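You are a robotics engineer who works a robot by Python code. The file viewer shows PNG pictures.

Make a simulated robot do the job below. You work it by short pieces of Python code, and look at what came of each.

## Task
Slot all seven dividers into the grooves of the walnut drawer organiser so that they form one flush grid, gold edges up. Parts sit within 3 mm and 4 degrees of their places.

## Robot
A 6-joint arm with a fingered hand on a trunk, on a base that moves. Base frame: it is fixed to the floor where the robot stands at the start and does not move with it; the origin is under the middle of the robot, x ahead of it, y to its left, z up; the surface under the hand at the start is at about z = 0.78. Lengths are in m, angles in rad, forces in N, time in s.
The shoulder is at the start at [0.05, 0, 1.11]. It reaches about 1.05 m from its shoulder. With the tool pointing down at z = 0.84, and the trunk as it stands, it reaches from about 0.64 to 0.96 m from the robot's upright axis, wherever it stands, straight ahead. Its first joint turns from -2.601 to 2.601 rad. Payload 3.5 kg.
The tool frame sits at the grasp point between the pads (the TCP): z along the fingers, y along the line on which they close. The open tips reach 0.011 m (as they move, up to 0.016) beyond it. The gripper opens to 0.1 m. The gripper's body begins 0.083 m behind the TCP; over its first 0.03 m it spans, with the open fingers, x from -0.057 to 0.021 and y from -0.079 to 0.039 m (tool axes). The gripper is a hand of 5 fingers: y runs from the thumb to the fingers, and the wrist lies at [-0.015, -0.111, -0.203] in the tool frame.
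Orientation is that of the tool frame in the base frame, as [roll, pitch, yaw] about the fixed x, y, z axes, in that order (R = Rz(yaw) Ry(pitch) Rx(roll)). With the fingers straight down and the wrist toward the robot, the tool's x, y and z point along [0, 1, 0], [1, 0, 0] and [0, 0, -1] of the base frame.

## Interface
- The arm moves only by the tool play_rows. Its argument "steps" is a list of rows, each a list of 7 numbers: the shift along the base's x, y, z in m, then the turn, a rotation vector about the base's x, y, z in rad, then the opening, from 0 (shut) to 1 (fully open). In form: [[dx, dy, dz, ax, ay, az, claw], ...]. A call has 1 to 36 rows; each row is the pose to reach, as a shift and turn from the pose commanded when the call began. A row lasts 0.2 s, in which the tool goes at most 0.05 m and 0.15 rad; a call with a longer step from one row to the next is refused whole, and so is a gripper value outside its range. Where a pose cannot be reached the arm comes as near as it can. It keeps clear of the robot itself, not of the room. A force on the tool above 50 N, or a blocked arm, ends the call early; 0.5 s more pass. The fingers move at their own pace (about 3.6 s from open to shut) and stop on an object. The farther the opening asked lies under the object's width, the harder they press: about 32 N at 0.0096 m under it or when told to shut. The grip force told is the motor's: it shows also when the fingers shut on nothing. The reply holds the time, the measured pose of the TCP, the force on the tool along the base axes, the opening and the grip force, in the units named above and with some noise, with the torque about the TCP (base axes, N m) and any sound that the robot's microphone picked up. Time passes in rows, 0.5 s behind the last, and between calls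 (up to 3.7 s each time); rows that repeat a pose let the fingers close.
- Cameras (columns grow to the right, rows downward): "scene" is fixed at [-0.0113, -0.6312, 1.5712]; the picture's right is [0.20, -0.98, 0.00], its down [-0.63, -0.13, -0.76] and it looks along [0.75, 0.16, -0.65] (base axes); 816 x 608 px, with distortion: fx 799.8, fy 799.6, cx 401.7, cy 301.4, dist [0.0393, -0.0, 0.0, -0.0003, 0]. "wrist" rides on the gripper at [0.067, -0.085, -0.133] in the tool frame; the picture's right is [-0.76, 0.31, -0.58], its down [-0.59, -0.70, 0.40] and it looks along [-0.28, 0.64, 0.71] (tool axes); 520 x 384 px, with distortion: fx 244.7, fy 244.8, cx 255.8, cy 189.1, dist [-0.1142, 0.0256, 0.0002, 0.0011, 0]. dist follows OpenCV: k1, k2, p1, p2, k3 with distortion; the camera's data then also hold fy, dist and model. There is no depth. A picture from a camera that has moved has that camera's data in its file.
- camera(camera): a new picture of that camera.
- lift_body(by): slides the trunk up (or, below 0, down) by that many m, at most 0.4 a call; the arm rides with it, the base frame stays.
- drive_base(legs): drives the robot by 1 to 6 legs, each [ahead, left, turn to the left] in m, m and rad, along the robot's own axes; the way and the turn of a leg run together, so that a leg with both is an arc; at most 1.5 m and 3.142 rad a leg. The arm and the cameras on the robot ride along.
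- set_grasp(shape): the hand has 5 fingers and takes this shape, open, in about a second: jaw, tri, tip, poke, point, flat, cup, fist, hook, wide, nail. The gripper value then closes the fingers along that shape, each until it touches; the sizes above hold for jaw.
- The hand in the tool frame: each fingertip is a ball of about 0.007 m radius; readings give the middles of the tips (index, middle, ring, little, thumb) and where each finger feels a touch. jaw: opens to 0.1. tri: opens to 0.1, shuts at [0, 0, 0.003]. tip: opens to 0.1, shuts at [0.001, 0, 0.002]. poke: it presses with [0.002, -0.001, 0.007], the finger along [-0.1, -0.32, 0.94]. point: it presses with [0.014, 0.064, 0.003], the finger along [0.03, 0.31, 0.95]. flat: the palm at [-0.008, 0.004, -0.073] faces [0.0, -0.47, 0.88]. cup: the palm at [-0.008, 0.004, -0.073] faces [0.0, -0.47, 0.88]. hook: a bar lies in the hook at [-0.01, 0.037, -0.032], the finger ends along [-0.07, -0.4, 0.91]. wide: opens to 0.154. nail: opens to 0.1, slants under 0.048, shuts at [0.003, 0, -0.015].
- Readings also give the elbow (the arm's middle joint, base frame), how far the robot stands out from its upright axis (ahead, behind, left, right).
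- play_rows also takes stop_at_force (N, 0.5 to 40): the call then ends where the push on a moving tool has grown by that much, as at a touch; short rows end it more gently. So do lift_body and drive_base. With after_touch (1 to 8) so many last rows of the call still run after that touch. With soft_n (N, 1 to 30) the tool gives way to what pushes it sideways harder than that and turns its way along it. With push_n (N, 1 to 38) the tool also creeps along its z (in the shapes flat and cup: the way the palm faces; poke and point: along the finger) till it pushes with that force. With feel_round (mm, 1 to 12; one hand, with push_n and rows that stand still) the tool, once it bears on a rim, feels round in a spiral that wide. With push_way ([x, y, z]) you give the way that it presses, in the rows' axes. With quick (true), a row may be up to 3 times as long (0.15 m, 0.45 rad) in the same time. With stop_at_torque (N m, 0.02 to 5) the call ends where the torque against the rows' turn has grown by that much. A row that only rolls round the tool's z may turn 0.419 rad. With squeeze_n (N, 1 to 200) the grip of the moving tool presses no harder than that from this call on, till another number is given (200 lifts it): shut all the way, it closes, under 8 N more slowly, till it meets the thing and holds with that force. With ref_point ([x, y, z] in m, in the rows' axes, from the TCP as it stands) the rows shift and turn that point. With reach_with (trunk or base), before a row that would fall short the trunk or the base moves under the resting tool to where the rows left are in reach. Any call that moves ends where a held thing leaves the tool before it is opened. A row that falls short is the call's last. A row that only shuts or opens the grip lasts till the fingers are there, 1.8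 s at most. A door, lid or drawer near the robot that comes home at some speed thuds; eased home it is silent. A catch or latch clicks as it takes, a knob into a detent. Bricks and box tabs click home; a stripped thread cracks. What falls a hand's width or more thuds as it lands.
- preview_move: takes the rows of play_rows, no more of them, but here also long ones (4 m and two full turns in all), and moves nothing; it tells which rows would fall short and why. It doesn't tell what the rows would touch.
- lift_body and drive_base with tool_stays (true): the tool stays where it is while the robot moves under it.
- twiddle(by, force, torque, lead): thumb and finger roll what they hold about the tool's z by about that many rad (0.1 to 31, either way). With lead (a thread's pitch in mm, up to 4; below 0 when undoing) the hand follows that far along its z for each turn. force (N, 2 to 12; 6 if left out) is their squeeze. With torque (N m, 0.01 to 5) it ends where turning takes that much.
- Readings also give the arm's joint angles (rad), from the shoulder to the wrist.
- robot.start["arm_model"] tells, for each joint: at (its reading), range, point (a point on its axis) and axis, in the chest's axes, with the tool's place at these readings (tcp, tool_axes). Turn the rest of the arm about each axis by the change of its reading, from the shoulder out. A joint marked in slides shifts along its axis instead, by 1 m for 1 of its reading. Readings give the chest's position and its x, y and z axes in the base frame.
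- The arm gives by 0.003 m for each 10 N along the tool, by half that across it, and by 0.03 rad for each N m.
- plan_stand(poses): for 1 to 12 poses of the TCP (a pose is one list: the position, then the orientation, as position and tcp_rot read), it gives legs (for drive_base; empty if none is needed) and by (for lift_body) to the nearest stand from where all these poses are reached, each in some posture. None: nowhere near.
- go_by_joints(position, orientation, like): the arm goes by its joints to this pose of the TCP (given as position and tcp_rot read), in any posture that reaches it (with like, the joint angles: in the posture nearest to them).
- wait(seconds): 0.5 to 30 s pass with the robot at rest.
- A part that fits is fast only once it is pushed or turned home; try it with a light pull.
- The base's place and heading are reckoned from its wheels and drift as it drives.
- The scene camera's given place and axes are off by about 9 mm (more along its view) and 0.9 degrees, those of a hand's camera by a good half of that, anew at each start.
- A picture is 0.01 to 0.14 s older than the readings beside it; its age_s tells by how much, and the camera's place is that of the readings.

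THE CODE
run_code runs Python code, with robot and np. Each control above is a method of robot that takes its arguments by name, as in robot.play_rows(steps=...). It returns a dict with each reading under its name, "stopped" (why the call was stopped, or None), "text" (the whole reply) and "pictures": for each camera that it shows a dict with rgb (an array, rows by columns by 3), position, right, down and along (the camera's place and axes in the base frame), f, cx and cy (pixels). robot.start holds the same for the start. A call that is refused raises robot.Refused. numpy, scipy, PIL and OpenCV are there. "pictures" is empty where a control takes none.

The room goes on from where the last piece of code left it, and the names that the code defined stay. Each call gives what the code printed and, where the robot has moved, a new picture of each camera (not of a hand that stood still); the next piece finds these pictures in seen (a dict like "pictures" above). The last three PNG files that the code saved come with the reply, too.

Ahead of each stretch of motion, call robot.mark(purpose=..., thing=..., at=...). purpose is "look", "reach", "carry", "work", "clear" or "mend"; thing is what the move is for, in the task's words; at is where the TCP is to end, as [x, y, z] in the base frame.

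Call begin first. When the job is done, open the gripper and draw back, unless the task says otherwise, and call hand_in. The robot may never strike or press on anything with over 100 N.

Request:
begin()

```text
The code runs in /workdir/runs/start0.
time_s: 0.0
position: [0.7173, -0.1914, 1.0636]
tcp_rot: [3.141, -0.001, 1.571]
ft_force: [-0.2, -0.7, 0.1]
torque: [0.04, -0.01, 0.02]
finger_gap: 0.0999
gripper_force: 0.1
shape: jaw
fingertips: [[0.0053, 0.0543, 0.0], [-0.0103, 0.0565, 0.0043], [-0.0271, 0.0573, 0.0], [-0.0426, 0.0533, -0.0207], [-0.0002, -0.0573, 0.0032]]
joint angles: [0.356, 1.827, 0.0, 0.134, 0.225, -1.22, -0.367]
elbow: [0.5168, -0.1727, 1.2411]
trunk travel left (down, up): [-0.605, 0.105]
robot x, y, heading: [0.0008, -0.0003, -0.001]
stands out: [0.788, 0.31, 0.31, 0.31]
chest position: [-0.0007, -0.0002, 1.1089]
chest axes: [[1.0, 0.0, 0.0006], [0.0, 1.0, -0.0002], [-0.0006, 0.0002, 1.0]]
at 0 s; pictures: scene, wrist
```

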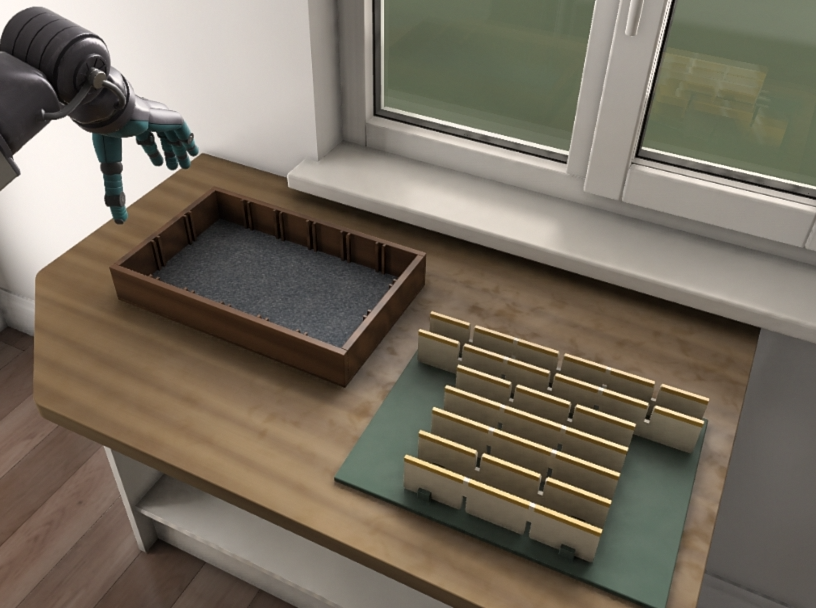

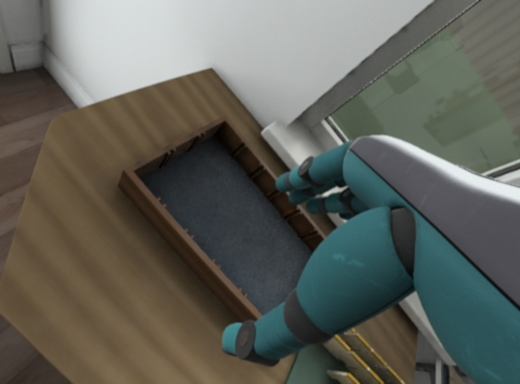

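```python
from PIL import Image
import cv2, os
S=robot.start
print(S.keys())
for k,v in S['pictures'].items():
    print(k,{a:b for a,b in v.items() if a!='rgb'})
print(S['arm_model'])
sc=S['pictures']['scene']['rgb']
def crop(img,x0,y0,x1,y1,s,name):
    im=Image.fromarray(np.asarray(img).astype(np.uint8)).crop((x0,y0,x1,y1)).resize(((x1-x0)*s,(y1-y0)*s),Image.BICUBIC)
    im.save(name)
crop(sc,390,290,730,590,4,'a.png')
crop(sc,100,170,440,400,4,'b.png')
```

```text
dict_keys(['stopped', 'text', 'time_s', 'position', 'tcp_rot', 'ft_force', 'torque', 'finger_gap', 'gripper_force', 'shape', 'fingertips', 'joint angles', 'elbow', 'trunk travel left (down, up)', 'robot x, y, heading', 'stands out', 'chest position', 'chest axes', 'pictures', 'arm_model'])
scene {'position': array([-0.0113, -0.6312,  1.5712]), 'right': array([ 0.2049, -0.9788,  0.    ]), 'down': array([-0.6321, -0.1323, -0.7635]), 'along': array([ 0.7473,  0.1565, -0.6458]), 'f': 799.8, 'cx': 401.7, 'cy': 301.4, 'fy': 799.6, 'dist': array([ 0.0393, -0.    ,  0.    , -0.0003,  0.    ]), 'model': 'radial', 'age_s': 0.048}
wrist {'position': array([ 0.6308, -0.1249,  1.1958]), 'right': array([ 0.306 , -0.7572,  0.577 ]), 'down': array([-0.7025, -0.5886, -0.3998]), 'along': array([ 0.6424, -0.2831, -0.7121]), 'f': 244.7, 'cx': 255.8, 'cy': 189.1, 'fy': 244.8, 'dist': array([-0.1142,  0.0256,  0.0002,  0.0011,  0.    ]), 'model': 'radial', 'age_s': 0.021}
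{'at': [0.3557, 1.82719, 0.0, 0.13369, 0.22497, -1.22033, -0.36669], 'range': [[-2.56563, 2.56563], [0.66323, 2.40855], [0.0, 0.0], [0.0, 0.33161], [-2.86234, 2.86234], [-2.00713, 2.00713], [-3.00197, 3.00197]], 'point': [[0.0506, -0.0002, -0.1297], [0.0507, -0.0002, 0.0003], [0.3772, -0.1215, 0.0913], [0.5165, -0.1733, 0.1302], [0.5165, -0.1733, 0.1302], [0.6072, -0.2069, 0.1555], [0.6463, -0.2069, 0.1036]], 'axis': [[-0.0006, 0.0002, -1.0], [-0.3482, -0.9374, 0.0], [0.0, 0.0, 0.0], [0.9069, -0.3369, 0.253], [0.9069, -0.3369, 0.253], [-0.2866, -0.9335, -0.2157], [0.6013, 0.0, -0.799]], 'slides': [False, False, False, True, False, False, False], 'tcp': [0.7183, -0.1919, -0.0475], 'tool_axes': [[0.0001, 1.0, 0.0002], [1.0, -0.0001, -0.0006], [-0.0006, 0.0002, -1.0]]}
at 0 s; pictures: a.png, b.png
```

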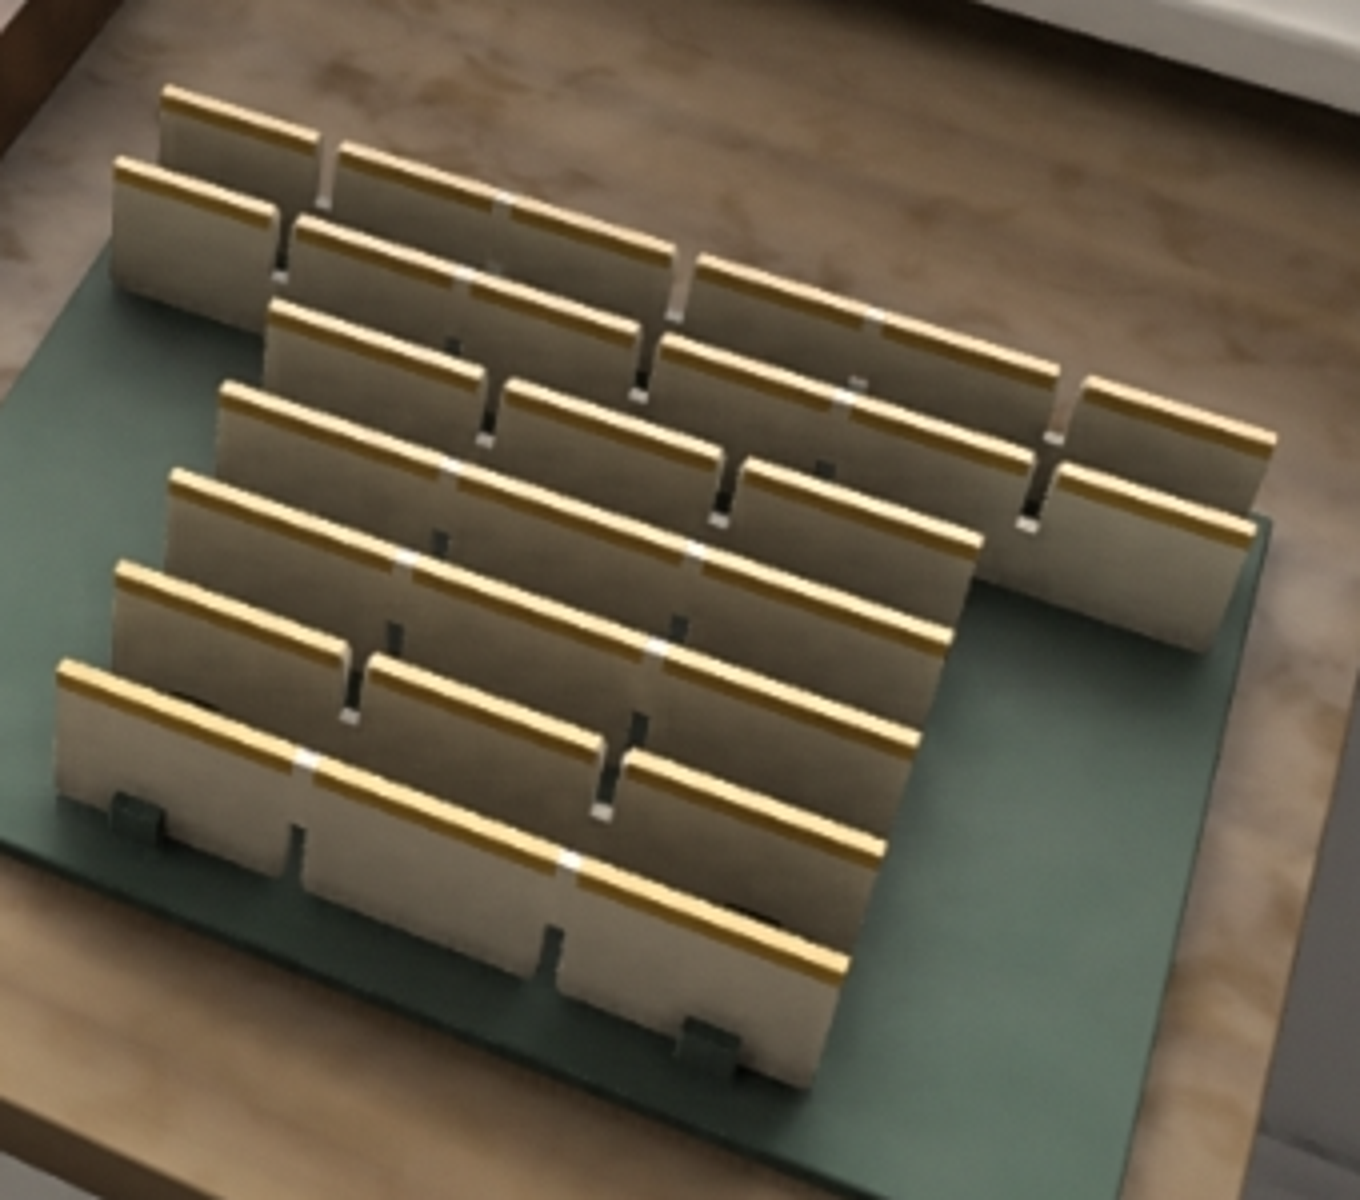

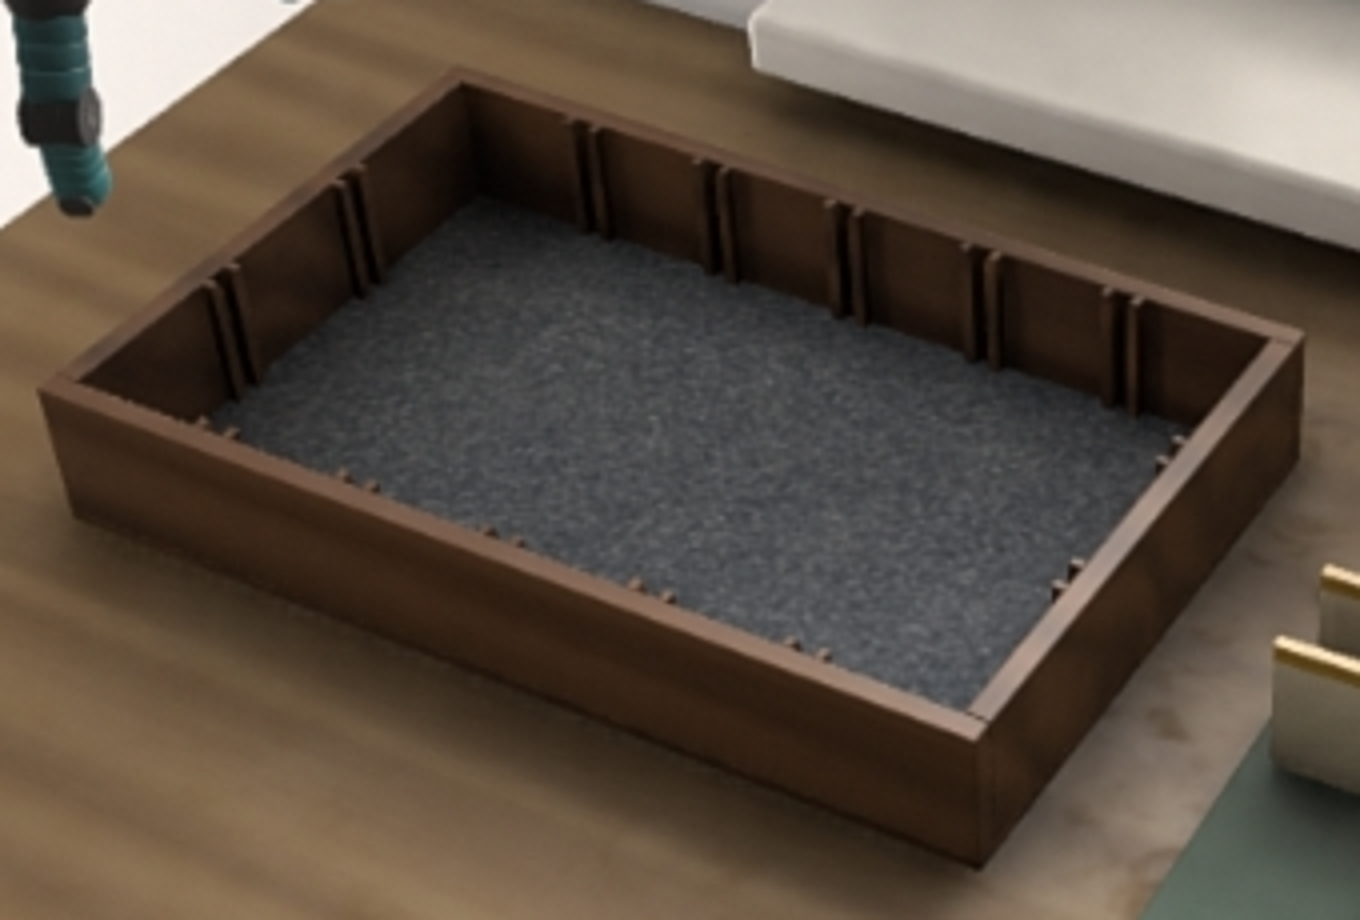

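```python
np.set_printoptions(precision=4,suppress=True,linewidth=150)
from scipy.spatial.transform import Rotation as Rot
from scipy.optimize import least_squares
def grab(cam,n=8):
    ims=[];
    for i in range(n):
        r=robot.camera(camera=cam); p=r['pictures'][cam]; ims.append(p['rgb'].astype(float))
    p=dict(p); p['rgb']=np.mean(ims,0); p['reading']={k:v for k,v in r.items() if k!='pictures'}
    return p
def camR(p): 
    R=np.array([p['right'],p['down'],p['along']]); u,_,vt=np.linalg.svd(R); return u@vt
def Kof(p): return np.array([[p['f'],0,p['cx']],[0,p['fy'],p['cy']],[0,0,1.]])
def proj(p,X):
    X=np.atleast_2d(np.array(X,float)); c=(X-p['position'])@camR(p).T
    x=c[:,0]/c[:,2]; y=c[:,1]/c[:,2]; k1,k2,p1,p2,k3=p['dist']; r2=x*x+y*y
    f=1+k1*r2+k2*r2**2+k3*r2**3
    xd=x*f+2*p1*x*y+p2*(r2+2*x*x); yd=y*f+p1*(r2+2*y*y)+2*p2*x*y
    return np.c_[p['f']*xd+p['cx'],p['fy']*yd+p['cy']]
def ray(p,uv):
    uv=np.atleast_2d(np.array(uv,float))
    n=cv2.undistortPointsIter(uv.reshape(-1,1,2),Kof(p),np.array(p['dist']),None,None,(3,50,1e-9)).reshape(-1,2)
    return np.c_[n,np.ones(len(n))]@camR(p)
def onz(p,uv,z):
    d=ray(p,uv); t=(z-p['position'][2])/d[:,2]; return p['position']+d*t[:,None]
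r0=robot.camera(camera='scene'); print(r0['text'])
sc0=grab('scene',12); wr0=grab('wrist',12)
print(sc0['reading'])
crop(sc0['rgb'],390,290,730,590,4,'a.png')
crop(sc0['rgb'],100,170,440,400,4,'b.png')
crop(wr0['rgb'],100,100,440,384,4,'c.png')
def cb(u,v): return (100+u/4-.5,170+v/4-.5)
def ca(u,v): return (390+u/4-.5,290+v/4-.5)
print('box bottom',onz(sc0,[cb(75,517),cb(982,870),cb(1300,458)],0.78))
for z in (0.83,0.835,0.84):
    print('box top',z,onz(sc0,[cb(38,390),cb(978,740),cb(1304,332),cb(455,66)],z))
print('mat',onz(sc0,[(335,480),(706,420)],0.785))
print('S1 bot',onz(sc0,[ca(57,795),ca(808,1092)],0.785))
for z in (0.83,0.835):
  print(z,onz(sc0,[ca(60,662),ca(850,962),ca(118,563),ca(886,848),ca(172,472),ca(921,738),ca(222,384),ca(953,635),ca(272,302),ca(984,540),ca(116,159),ca(1257,527),ca(164,88),ca(1277,437)],z))
```

```text
taken
{'stopped': None, 'text': 'taken', 'taken': ''}
box bottom [[ 0.8216 -0.0138  0.78  ]
 [ 0.7121 -0.401   0.78  ]
 [ 0.9531 -0.4659  0.78  ]]
box top 0.83 [[ 0.8347 -0.0046  0.83  ]
 [ 0.7236 -0.3989  0.83  ]
 [ 0.9686 -0.4636  0.83  ]
 [ 1.0814 -0.0706  0.83  ]]
box top 0.835 [[ 0.8289 -0.0088  0.835 ]
 [ 0.7187 -0.4005  0.835 ]
 [ 0.962  -0.4648  0.835 ]
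 [ 1.074  -0.0743  0.835 ]]
box top 0.84 [[ 0.8232 -0.013   0.84  ]
 [ 0.7137 -0.4021  0.84  ]
 [ 0.9554 -0.4659  0.84  ]
 [ 1.0667 -0.0781  0.84  ]]
mat [[ 0.5566 -0.4304  0.785 ]
 [ 0.7472 -0.8729  0.785 ]]
S1 bot [[ 0.5617 -0.5137  0.785 ]
 [ 0.5082 -0.7345  0.785 ]]
0.83 [[ 0.5751 -0.5118  0.83  ]
 [ 0.5201 -0.7386  0.83  ]
 [ 0.6154 -0.5213  0.83  ]
 [ 0.5591 -0.7477  0.83  ]
 [ 0.6548 -0.5307  0.83  ]
 [ 0.5992 -0.7572  0.83  ]
 [ 0.6951 -0.5397  0.83  ]
 [ 0.6393 -0.7664  0.83  ]
 [ 0.735  -0.5497  0.83  ]
 [ 0.6786 -0.7758  0.83  ]
 [ 0.793  -0.4865  0.83  ]
 [ 0.7011 -0.8563  0.83  ]
 [ 0.8331 -0.496   0.83  ]
 [ 0.7408 -0.8652  0.83  ]]
0.835 [[ 0.5711 -0.5126  0.835 ]
 [ 0.5165 -0.7378  0.835 ]
 [ 0.6112 -0.522   0.835 ]
 [ 0.5552 -0.7469  0.835 ]
 [ 0.6503 -0.5314  0.835 ]
 [ 0.5951 -0.7563  0.835 ]
 [ 0.6903 -0.5404  0.835 ]
 [ 0.6349 -0.7654  0.835 ]
 [ 0.7299 -0.5502  0.835 ]
 [ 0.6739 -0.7748  0.835 ]
 [ 0.7875 -0.4874  0.835 ]
 [ 0.6963 -0.8548  0.835 ]
 [ 0.8274 -0.4969  0.835 ]
 [ 0.7357 -0.8637  0.835 ]]
at 0 s; pictures: a.png, b.png, c.png
```

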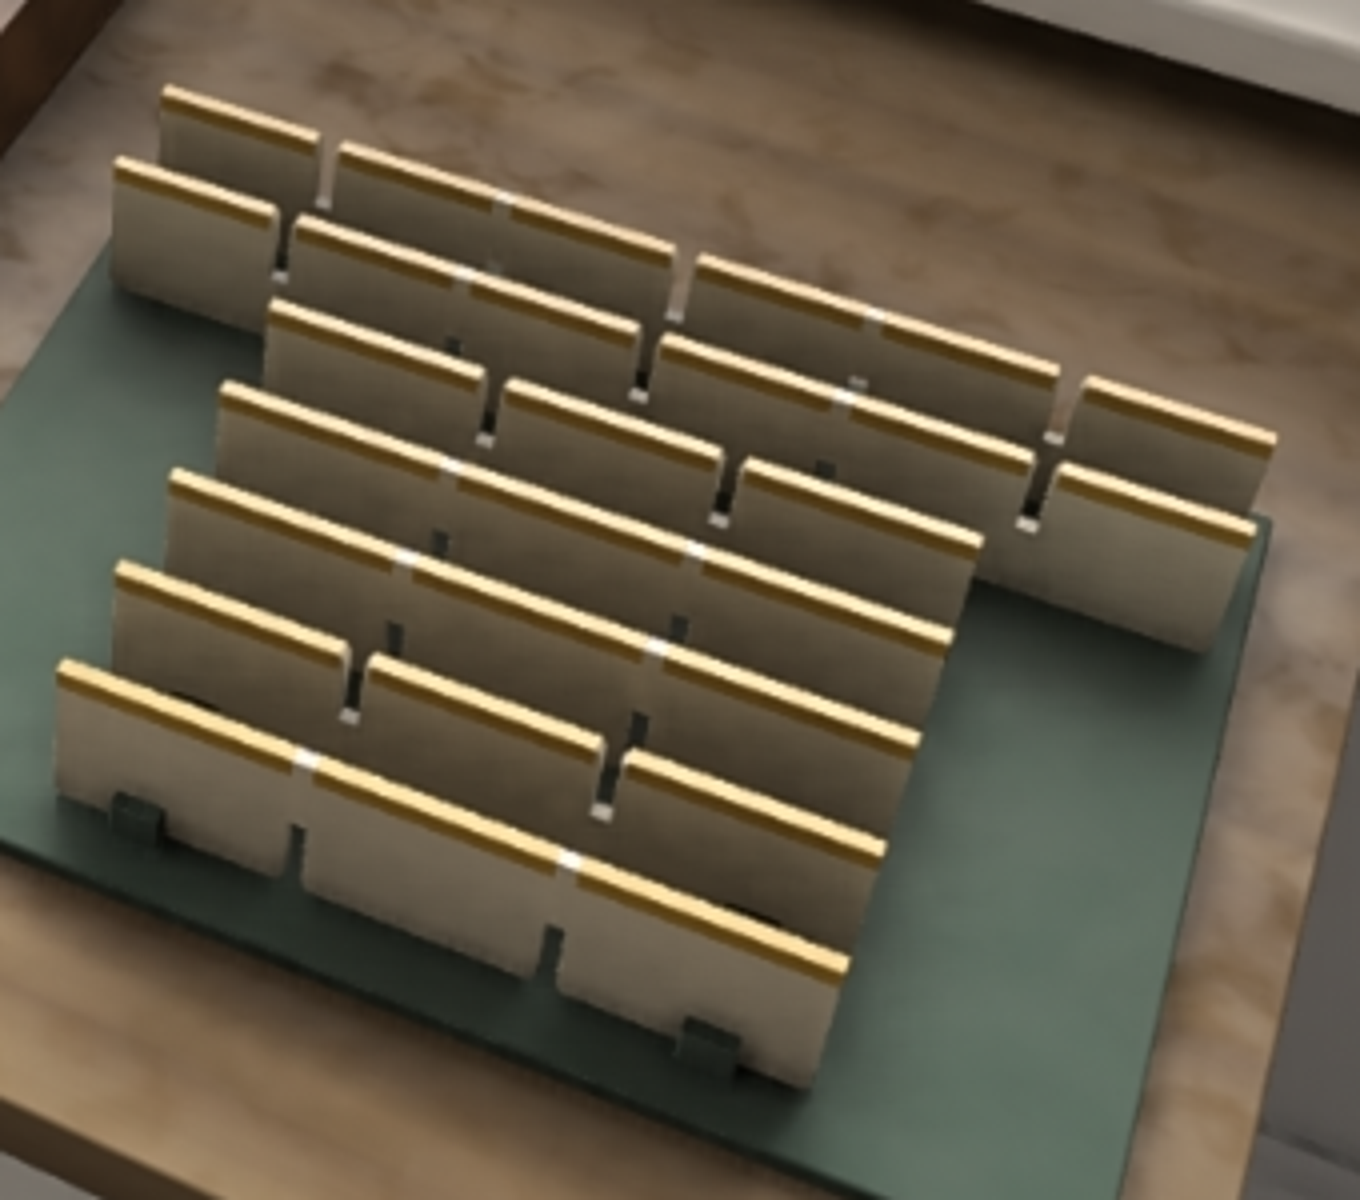

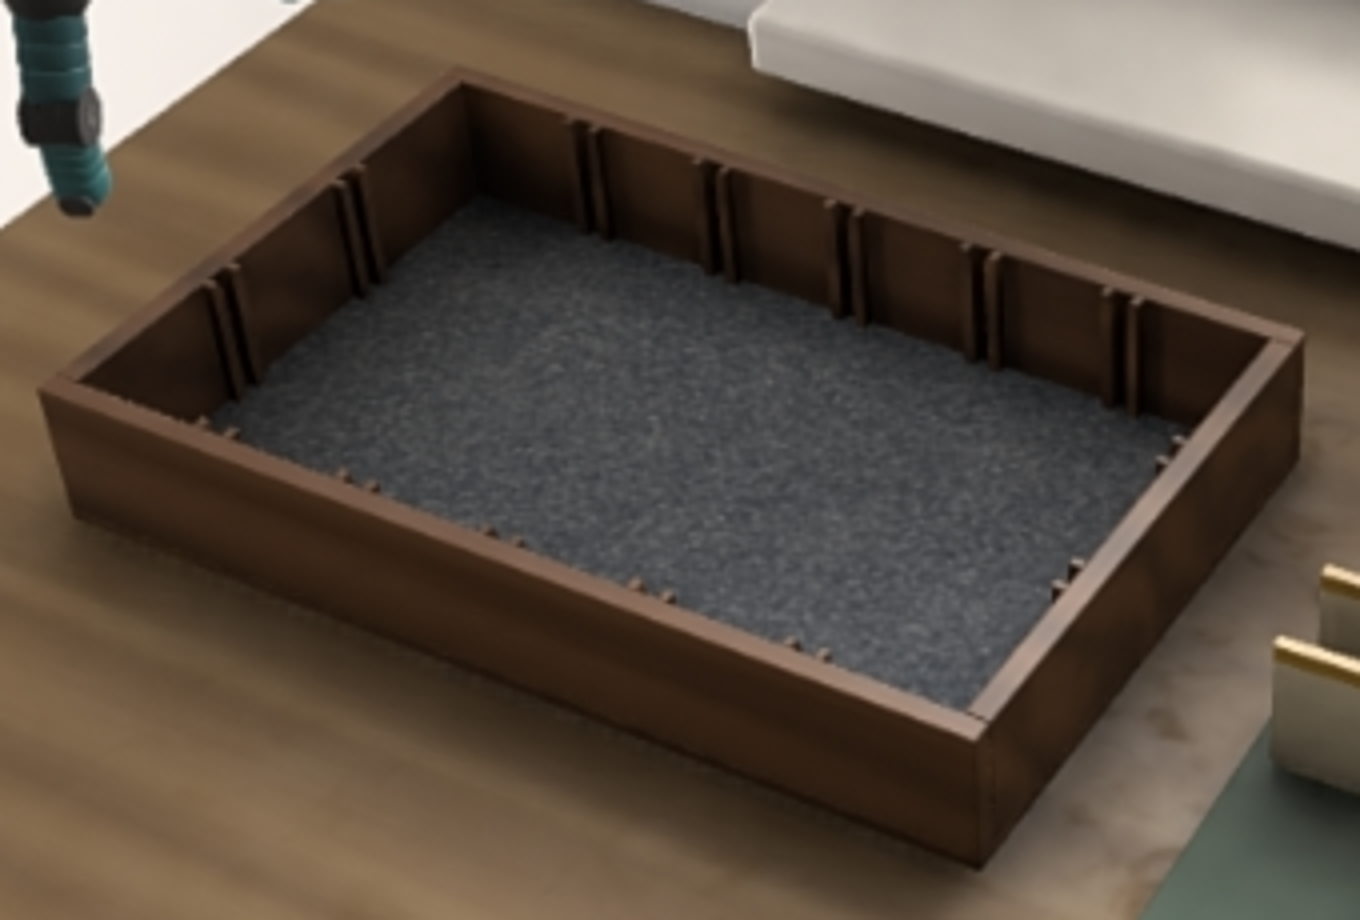

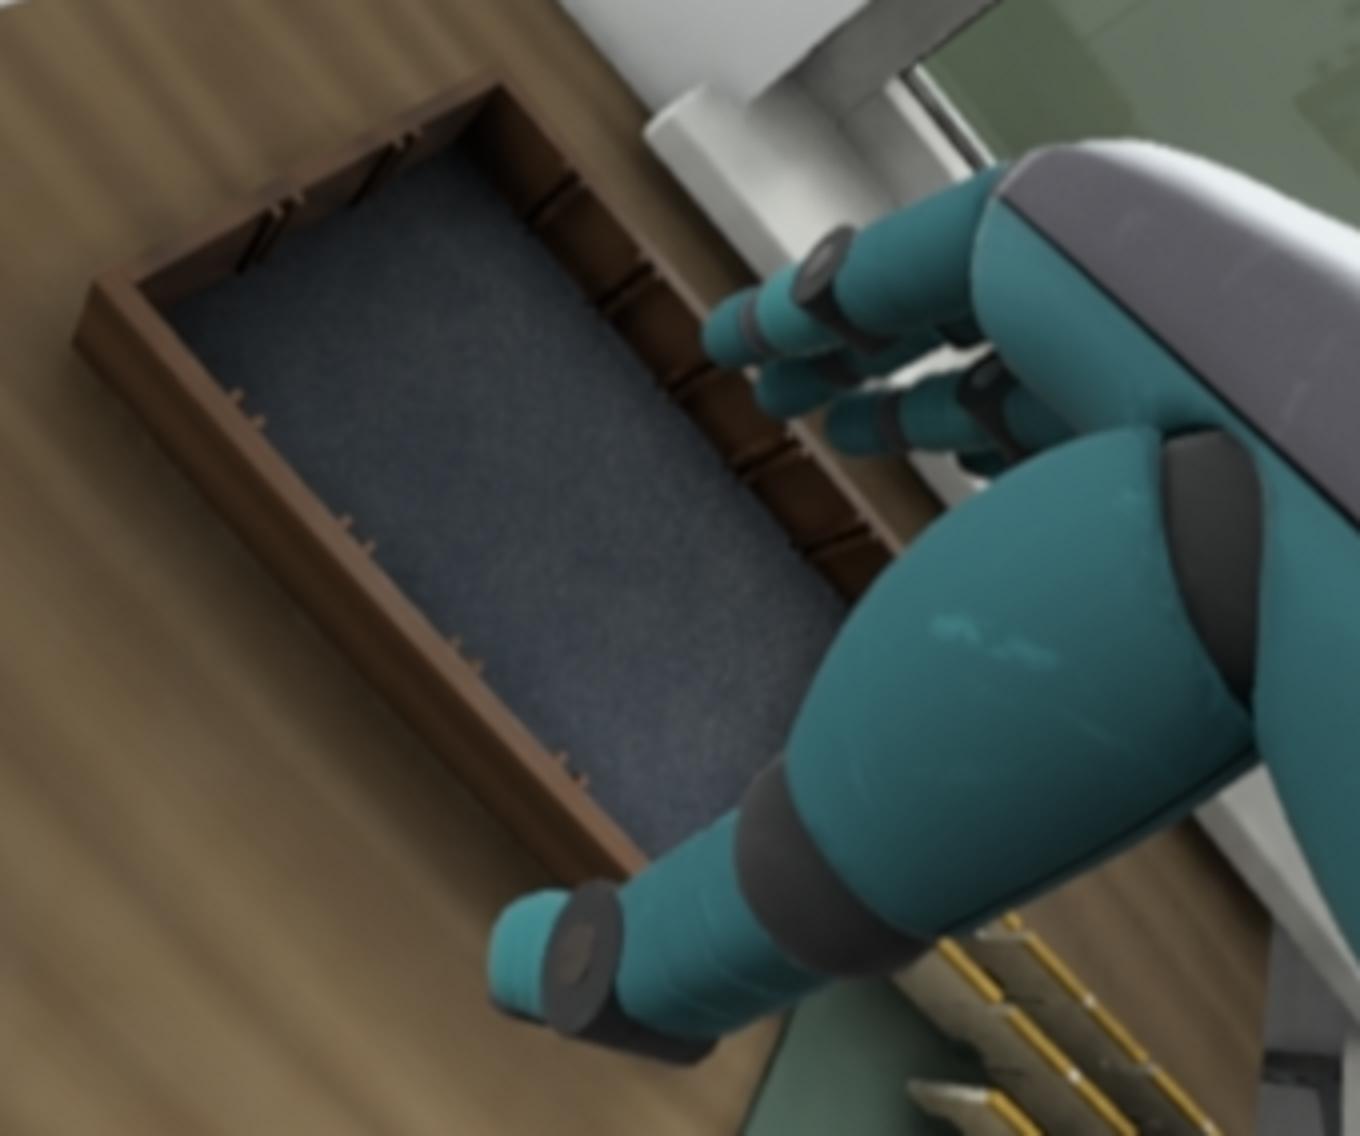

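```python
def zoom(img,x0,y0,x1,y1,s,name=None,gamma=1.0,pts=None,segs=None,grid=True):
    a=np.clip(np.asarray(img,float),0,255)/255
    a=(a**gamma*255).astype(np.float32)
    M=np.array([[s,0,-x0*s],[0,s,-y0*s]],float)   # pixel centre (x0,y0) -> (0,0)
    o=cv2.warpAffine(a,M,(int((x1-x0)*s),int((y1-y0)*s)),flags=cv2.INTER_CUBIC)
    o=np.ascontiguousarray(np.clip(o,0,255).astype(np.uint8))
    f=lambda q:(int(round((q[0]-x0)*s*16)),int(round((q[1]-y0)*s*16)))
    if segs is not None:
        for sg in segs:
            for a_,b_ in zip(sg[:-1],sg[1:]):
                if np.all(np.abs(a_)<3000) and np.all(np.abs(b_)<3000): cv2.line(o,f(a_),f(b_),(0,255,0),1,cv2.LINE_AA,4)
    if pts is not None:
        for q in pts:
            if np.all(np.abs(q)<3000): cv2.circle(o,f(q),32,(255,0,0),-1,cv2.LINE_AA,4)
    if name: Image.fromarray(o).save(name)
    return o
zoom(sc0['rgb'],330,220,435,325,12,'a.png',0.55)
zoom(sc0['rgb'],500,460,620,570,11,'b.png',0.8)
print('table edge',onz(sc0,[(36,403),(200,485),(440,603),(36,272),(203,153),(758,330),(700,600)],0.78))
print('sill',onz(sc0,[(288,178),(800,325)],0.86))
print('leg floor',onz(sc0,[(143,552)],0.0))
for i in range(3):
    p=robot.camera(camera='wrist')['pictures']['wrist']; print(repr(p['position']),p['right'],p['along'],p['age_s'])
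print(robot.start['position'],robot.start['tcp_rot'])
```

```text
table edge [[ 0.6017 -0.0092  0.78  ]
 [ 0.5206 -0.2725  0.78  ]
 [ 0.43   -0.5801  0.78  ]
 [ 0.8561  0.1435  0.78  ]
 [ 1.2641  0.0322  0.78  ]
 [ 0.9475 -0.9617  0.78  ]
 [ 0.4912 -0.8476  0.78  ]]
sill [[ 1.0869 -0.2061  0.86  ]
 [ 0.8721 -0.9829  0.86  ]]
leg floor [[0.8516 0.1326 0.    ]]
array([ 0.6308, -0.1249,  1.1958]) [ 0.306  -0.7572  0.577 ] [ 0.6424 -0.2831 -0.7121] 0.021
array([ 0.6308, -0.1249,  1.1958]) [ 0.306  -0.7572  0.577 ] [ 0.6424 -0.2831 -0.7121] 0.021
array([ 0.6308, -0.1249,  1.1958]) [ 0.306  -0.7572  0.577 ] [ 0.6424 -0.2831 -0.7121] 0.021
[0.7173, -0.1914, 1.0636] [3.141, -0.001, 1.571]
at 0 s; pictures: a.png, b.png
```

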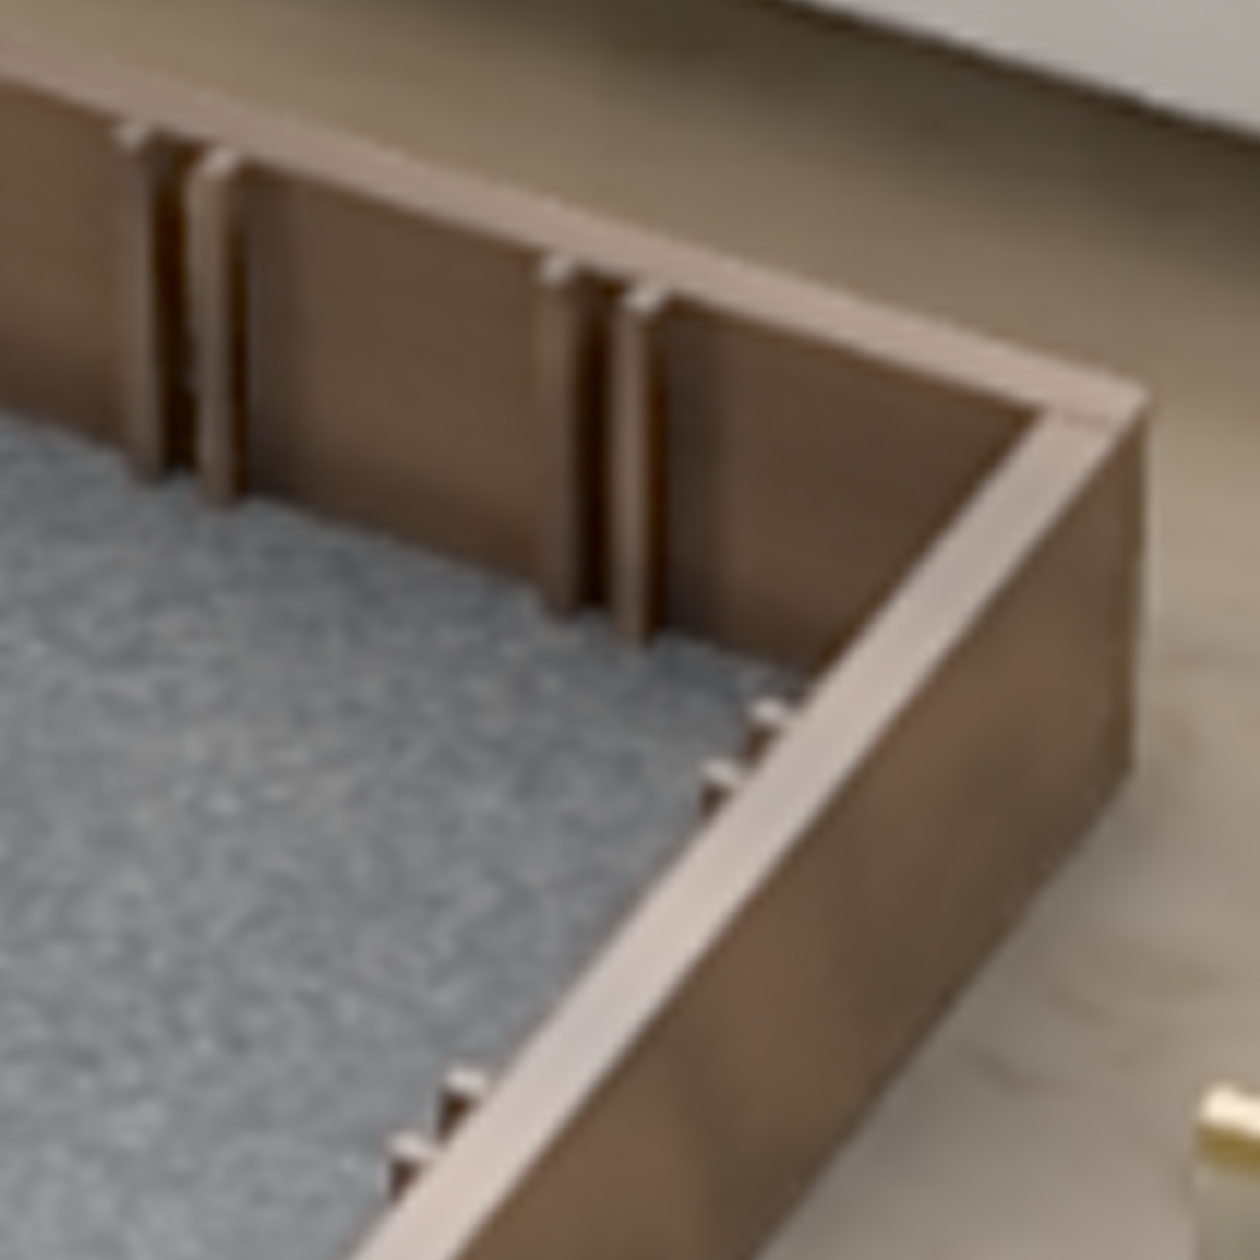

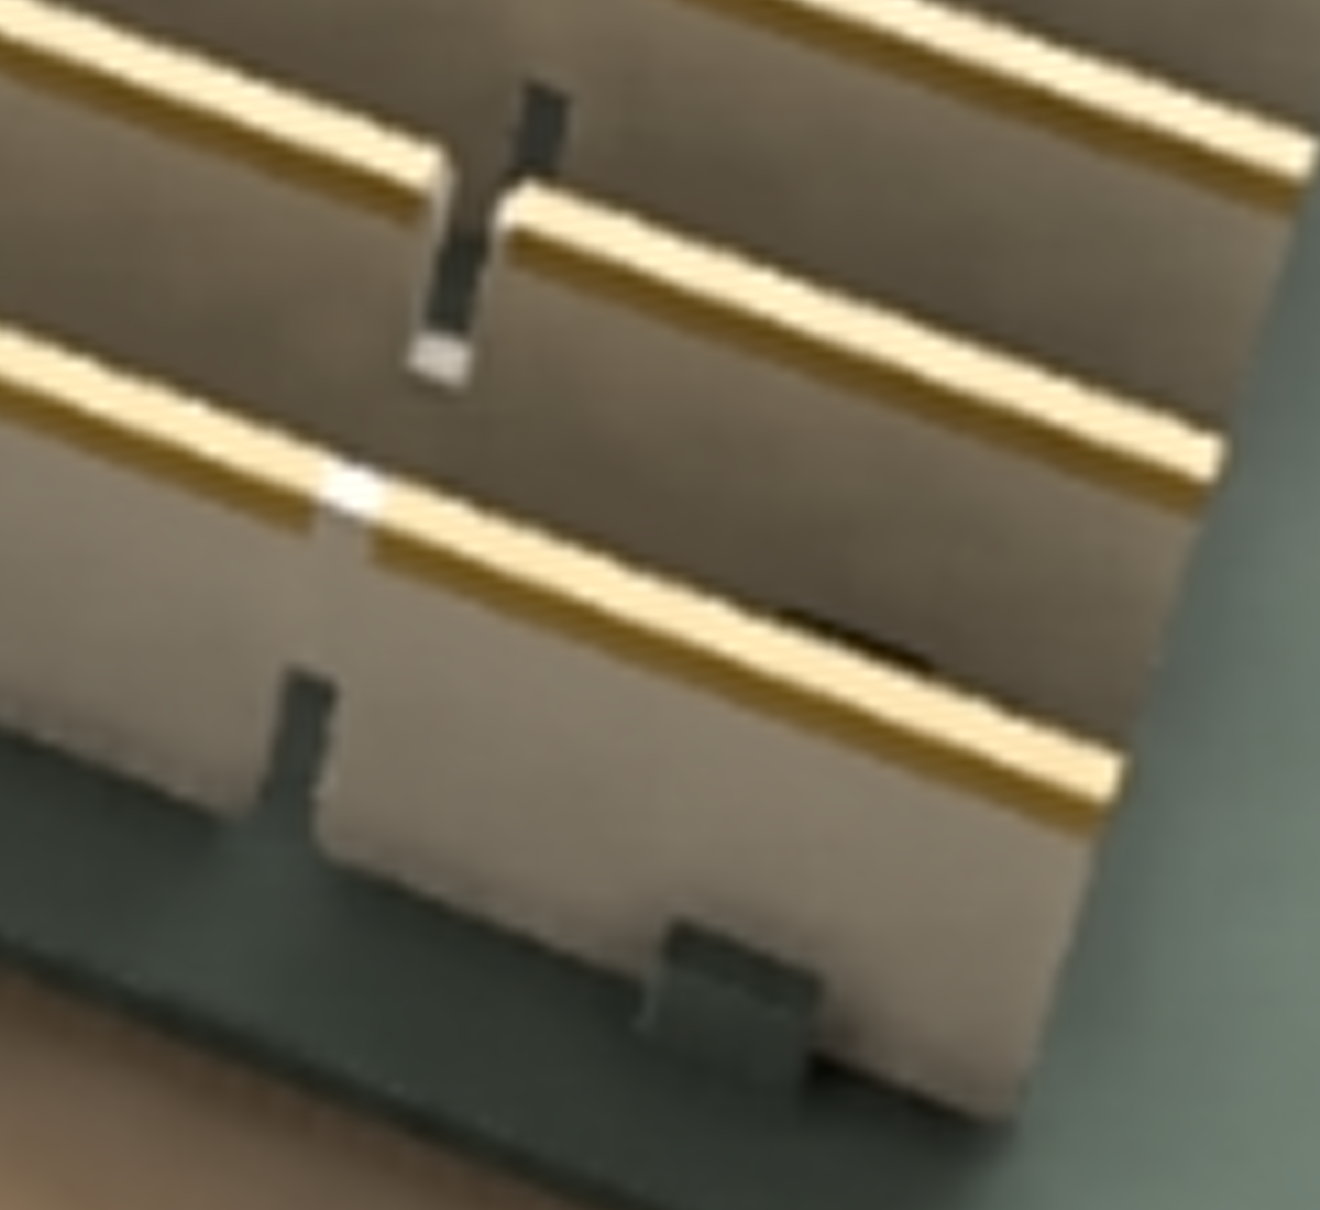

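```python
AM=robot.start['arm_model']
def fk(q):
    p=np.array(AM['tcp']); R=np.array(AM['tool_axes']).T
    for i in range(6,-1,-1):
        ax=np.array(AM['axis'][i]); d=q[i]-AM['at'][i]
        if np.linalg.norm(ax)<.5: continue
        ax=ax/np.linalg.norm(ax)
        if AM['slides'][i]: p=p+ax*d
        else:
            Q=Rot.from_rotvec(ax*d).as_matrix(); c=np.array(AM['point'][i]); p=c+Q@(p-c); R=Q@R
    return p,R
def Rdown(h):  # tool y heading h
    y=np.array([np.cos(h),np.sin(h),0]); z=np.array([0,0,-1.]); return np.c_[np.cross(y,z),y,z]
def ik(p,R,base=(0,0,0),cz=1.109,q0=None):
    B=Rot.from_euler('z',base[2]).as_matrix(); pc=B.T@(np.array(p)-[base[0],base[1],cz]); Rc=B.T@R
    def f(q):
        a,b=fk(q); return np.r_[a-pc,Rot.from_matrix(b@Rc.T).as_rotvec(),q[2]]
    return least_squares(f,AM['at'] if q0 is None else q0).x
hb=np.radians(-15.7); hr=np.radians(-13.6)
A=np.array([np.cos(hb),np.sin(hb),0]); Bv=np.array([-np.sin(hb),np.cos(hb),0]); C=np.array([0.89,-0.24,0.83])
poses={'S1':([0.54,-0.625,0.83],hr),'L2':([0.777,-0.68,0.83],hr),'Ln':(C-0.038*A,hb),'Lf':(C+0.038*A,hb)}
for k in (-2,0,2):
    poses['r%d'%k]=(C+k*0.063*Bv,hb+np.pi/2); poses['l%d'%k]=(C+k*0.063*Bv,hb-np.pi/2)
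for base in [(0.13,-0.13,0),(0.11,-0.12,0)]:
  for n,(p,h) in poses.items():
    print(base,n,ik(p,Rdown(h),base),ik(np.array(p)+[0,0,.09],Rdown(h),base)[[1,3,5]])
eul=lambda R:Rot.from_matrix(R).as_euler('xyz')
print(robot.plan_stand(poses=[list(map(float,p))+list(map(float,eul(Rdown(h)))) for n,(p,h) in poses.items() if n[0]!='l'])['text'])
```

```text
(0.13, -0.13, 0) S1 [ 1.0971  1.4315 -0.      0.0684  0.5551 -1.0468 -1.0481] [ 1.5964  0.0632 -1.1888]
(0.13, -0.13, 0) L2 [ 0.8377  1.4663  0.      0.2484  0.4299 -0.9548 -0.759 ] [ 1.5902  0.2445 -1.0683]
(0.13, -0.13, 0) Ln [ 0.1483  1.4378 -0.      0.093  -0.1057 -0.798   0.1745] [ 1.5955  0.0881 -0.9549]
(0.13, -0.13, 0) Lf [ 0.1631  1.4534  0.      0.1679 -0.092  -0.8119  0.1521] [ 1.5927  0.1635 -0.9508]
(0.13, -0.13, 0) r-2 [ 0.4787  1.469   0.      0.267   0.631  -1.6106 -1.7958] [ 1.5898  0.2632 -1.7079]
(0.13, -0.13, 0) l-2 [ 0.172   1.4631  0.      0.2254 -0.642  -1.5453  1.7172] [ 1.591   0.2214 -1.6478]
(0.13, -0.13, 0) r0 [ 0.3084  1.4669 -0.      0.252   0.6469 -1.5077 -1.6612] [ 1.5902  0.2481 -1.6062]
(0.13, -0.13, 0) l0 [-0.0017  1.4666 -0.      0.2491 -0.6199 -1.6503  1.8547] [ 1.5904  0.2452 -1.7507]
(0.13, -0.13, 0) r2 [ 0.1361  1.4678 -0.      0.2585  0.649  -1.4049 -1.5231] [ 1.59    0.2547 -1.5026]
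(0.13, -0.13, 0) l2 [-0.16    1.4725 -0.      0.2928 -0.5877 -1.7447  1.9819] [ 1.5893  0.2891 -1.8414]
(0.11, -0.12, 0) S1 [ 1.0735  1.436  -0.      0.0864  0.5453 -1.0384 -1.0223] [ 1.5956  0.0814 -1.1766]
(0.11, -0.12, 0) L2 [ 0.8267  1.4692  0.      0.2691  0.4231 -0.953  -0.7453] [ 1.5897  0.2653 -1.0636]
(0.11, -0.12, 0) Ln [ 0.1601  1.4426 -0.      0.1141 -0.0955 -0.8015  0.1577] [ 1.5947  0.1094 -0.953 ]
(0.11, -0.12, 0) Lf [ 0.1731  1.4571  0.      0.1891 -0.0836 -0.8148  0.1381] [ 1.592   0.1849 -0.9493]
(0.11, -0.12, 0) r-2 [ 0.4782  1.472   0.      0.2892  0.6311 -1.6127 -1.7937] [ 1.5892  0.2856 -1.7072]
(0.11, -0.12, 0) l-2 [ 0.1809  1.4663 -0.      0.2468 -0.6427 -1.5426  1.7082] [ 1.5905  0.2429 -1.642 ]
(0.11, -0.12, 0) r0 [ 0.313   1.47   -0.      0.274   0.6466 -1.5129 -1.663 ] [ 1.5896  0.2702 -1.6085]
(0.11, -0.12, 0) l0 [ 0.0117  1.4694  0.      0.269  -0.6222 -1.6448  1.8421] [ 1.5899  0.2652 -1.7424]
(0.11, -0.12, 0) r2 [ 0.1456  1.4707  0.      0.2796  0.6489 -1.4129 -1.529 ] [ 1.5895  0.2759 -1.5079]
(0.11, -0.12, 0) l2 [-0.1435  1.4748 -0.      0.3109 -0.5919 -1.7374  1.9667] [ 1.5888  0.3074 -1.8316]
legs: [[0.225, -0.15, 0.0]]
by: 0.1
at 0 s; pictures: scene, wrist
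```

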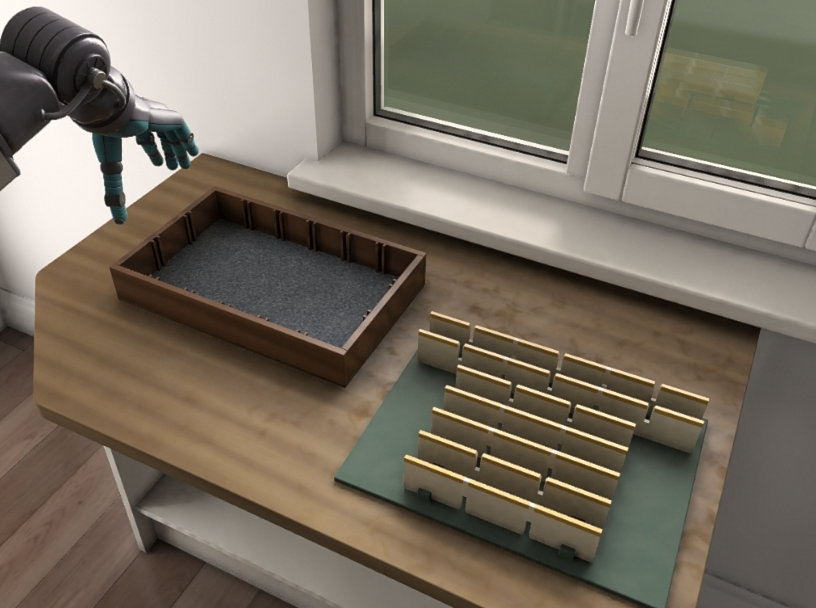

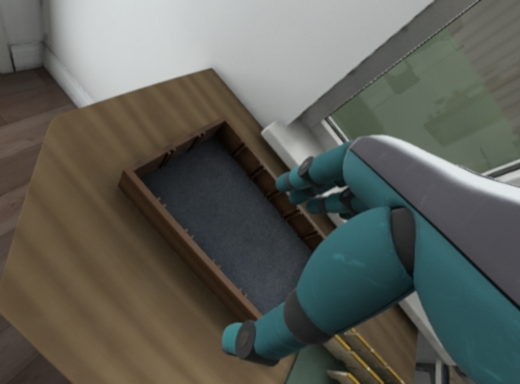

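```python
robot.mark(purpose='reach',thing='dividers in the rack',at=[0.847,-0.331,1.064])
r=robot.drive_base(legs=[[0.13,-0.14,0.0]]); print(r['text'])
VIEWS={}
def snap(name,r,n=6):
    s=grab('scene',n); w=grab('wrist',n)
    VIEWS[name]=dict(s=s,w=w,r={k:v for k,v in r.items() if k!='pictures'})
    return VIEWS[name]
VIEWS['v0']=dict(s=sc0,w=wr0,r={k:v for k,v in robot.start.items() if k!='pictures'})
v=snap('v1',r)
for n in ('v0','v1'):
    v=VIEWS[n]; Rt=Rot.from_euler('xyz',v['r']['tcp_rot']).as_matrix()
    print(Rt.T@(v['w']['position']-v['r']['position']),(camR(v['w'])@Rt).ravel(), v['s']['position'])
```

```text
time_s: 1.6
position: [0.8464, -0.3311, 1.0634]
tcp_rot: [3.139, -0.001, 1.569]
ft_force: [-0.3, -0.2, 0.2]
torque: [-0.06, -0.01, 0.04]
finger_gap: 0.0999
gripper_force: 0.0
shape: jaw
fingertips: [[0.0053, 0.0543, 0.0], [-0.0103, 0.0565, 0.0043], [-0.0271, 0.0573, 0.0], [-0.0426, 0.0533, -0.0207], [-0.0002, -0.0573, 0.0032]]
joint angles: [0.356, 1.827, 0.0, 0.134, 0.225, -1.22, -0.367]
elbow: [0.6445, -0.3145, 1.2411]
trunk travel left (down, up): [-0.605, 0.105]
robot x, y, heading: [0.1319, -0.1421, -0.0]
stands out: [0.787, 0.317, 0.31, 0.31]
chest position: [0.129, -0.1388, 1.1105]
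chest axes: [[1.0, -0.0016, 0.0011], [0.0016, 1.0, -0.0007], [-0.0011, 0.0007, 1.0]]
[ 0.0666 -0.0864 -0.1322] [-0.7567  0.3062 -0.5776 -0.5889 -0.7029  0.3988 -0.2839  0.642   0.7122] [-0.0113 -0.6312  1.5712]
[ 0.0665 -0.0848 -0.1325] [-0.7557  0.3077 -0.5781 -0.5894 -0.7043  0.3956 -0.2854  0.6397  0.7137] [-0.0113 -0.6312  1.5712]
at 2 s; pictures: scene, wrist
```

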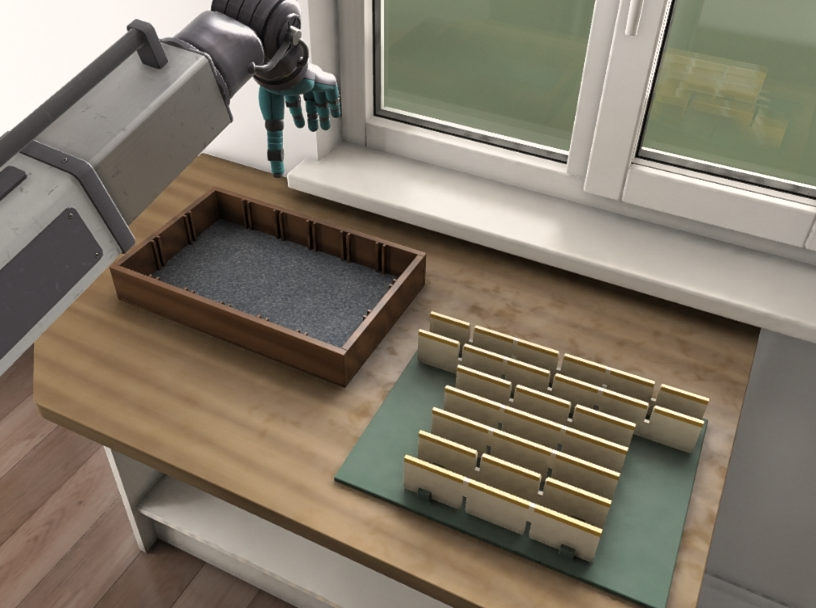

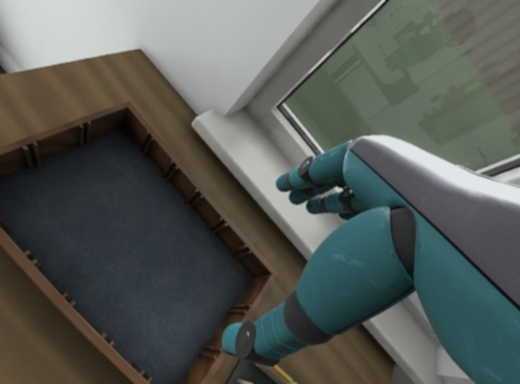

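```python
for n in ('v0','v1'):
    w=VIEWS[n]['w']; print([float(x) for x in w['position']],camR(w).ravel())
CMD=dict(p=np.array([0.8470,-0.3315,1.0634]),R=Rdown(0.0),g=1.0)
LOG=[]
def rows_from(poses):
    return [list(map(float,np.r_[np.array(p)-CMD['p'],Rot.from_matrix(R@CMD['R'].T).as_rotvec(),g])) for p,R,g in poses]
def play(poses,**kw):
    r=robot.play_rows(steps=rows_from(poses),**kw)
    if r['stopped'] is None:
        CMD.update(p=np.array(poses[-1][0],float),R=poses[-1][1],g=poses[-1][2])
    else:
        print('STOPPED',r['stopped'])
        CMD.update(p=np.array(r['position']),R=poses[-1][1],g=poses[-1][2])
    LOG.append((dict(CMD),{k:v for k,v in r.items() if k!='pictures'}))
    return r
def line(p,R=None,g=None,step=0.04,rstep=0.13,nmin=1,ease=True,start=None):
    p0,R0,g0=(CMD['p'],CMD['R'],CMD['g']) if start is None else start
    R=R0 if R is None else R; g=g0 if g is None else g; p=np.array(p,float)
    rv=Rot.from_matrix(R@R0.T).as_rotvec(); k=1.5 if ease else 1
    n=max(nmin,int(np.ceil(k*np.linalg.norm(p-p0)/step)),int(np.ceil(k*np.linalg.norm(rv)/rstep)))
    out=[]
    for i in range(1,n+1):
        t=i/n; s=3*t*t-2*t**3 if ease else t
        out.append((p0+s*(p-p0),Rot.from_rotvec(s*rv).as_matrix()@R0,g))
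    return out
tg=np.array([0.703,-0.655,0.90])
ps=line(tg,Rdown(hr),0.26,step=0.045)
print(robot.preview_move(steps=rows_from(ps))['text'])
robot.mark(purpose='reach',thing='short divider with slots on top',at=list(tg))
r=play(ps); print(r['text']); v=snap('v2',r)
print(v['w']['position'],camR(v['w']).ravel())
_=zoom(v['w']['rgb'],0,0,520,384,2.6,'a.png',0.8)
```

```text
[0.6308, -0.1249, 1.1958] [ 0.306  -0.7572  0.5771 -0.7026 -0.5886 -0.3998  0.6424 -0.2831 -0.7121]
[0.7614, -0.2646, 1.1957] [ 0.3049 -0.7569  0.5781 -0.7044 -0.5877 -0.3981  0.6411 -0.2858 -0.7123]
every row is in reach
fingertips at the last pose, as now bent (base frame): [[0.759, -0.663, 0.899], [0.757, -0.68, 0.895], [0.753, -0.697, 0.899], [0.745, -0.711, 0.92], [0.647, -0.642, 0.896]]
time_s: 5.3
position: [0.7048, -0.6565, 0.9004]
tcp_rot: [3.141, 0.004, 1.335]
ft_force: [0.0, 0.7, 0.1]
torque: [0.01, -0.01, -0.03]
finger_gap: 0.0236
gripper_force: 0.1
shape: jaw
fingertips: [[0.0052, 0.0206, 0.0039], [-0.0107, 0.0199, 0.0045], [-0.0273, 0.0204, 0.0005], [-0.0431, 0.0229, -0.0113], [0.0007, -0.0213, 0.0032]]
joint angles: [0.881, 1.56, 0.0, 0.171, 0.426, -1.058, -0.764]
elbow: [0.5293, -0.5668, 1.1037]
joints allow a turn about the tool's z of: [2.793, -1.571]
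trunk travel left (down, up): [-0.605, 0.105]
robot x, y, heading: [0.1317, -0.1419, -0.0]
stands out: [0.628, 0.318, 0.31, 0.581]
chest position: [0.1297, -0.1405, 1.1104]
chest axes: [[1.0, -0.0016, 0.0009], [0.0016, 1.0, 0.0005], [-0.0009, -0.0005, 1.0]]
[ 0.6374 -0.5711  1.0325] [ 0.1223 -0.806   0.5792 -0.8206 -0.4103 -0.3977  0.5582 -0.4267 -0.7116]
at 5 s; pictures: scene, wrist, a.png
```

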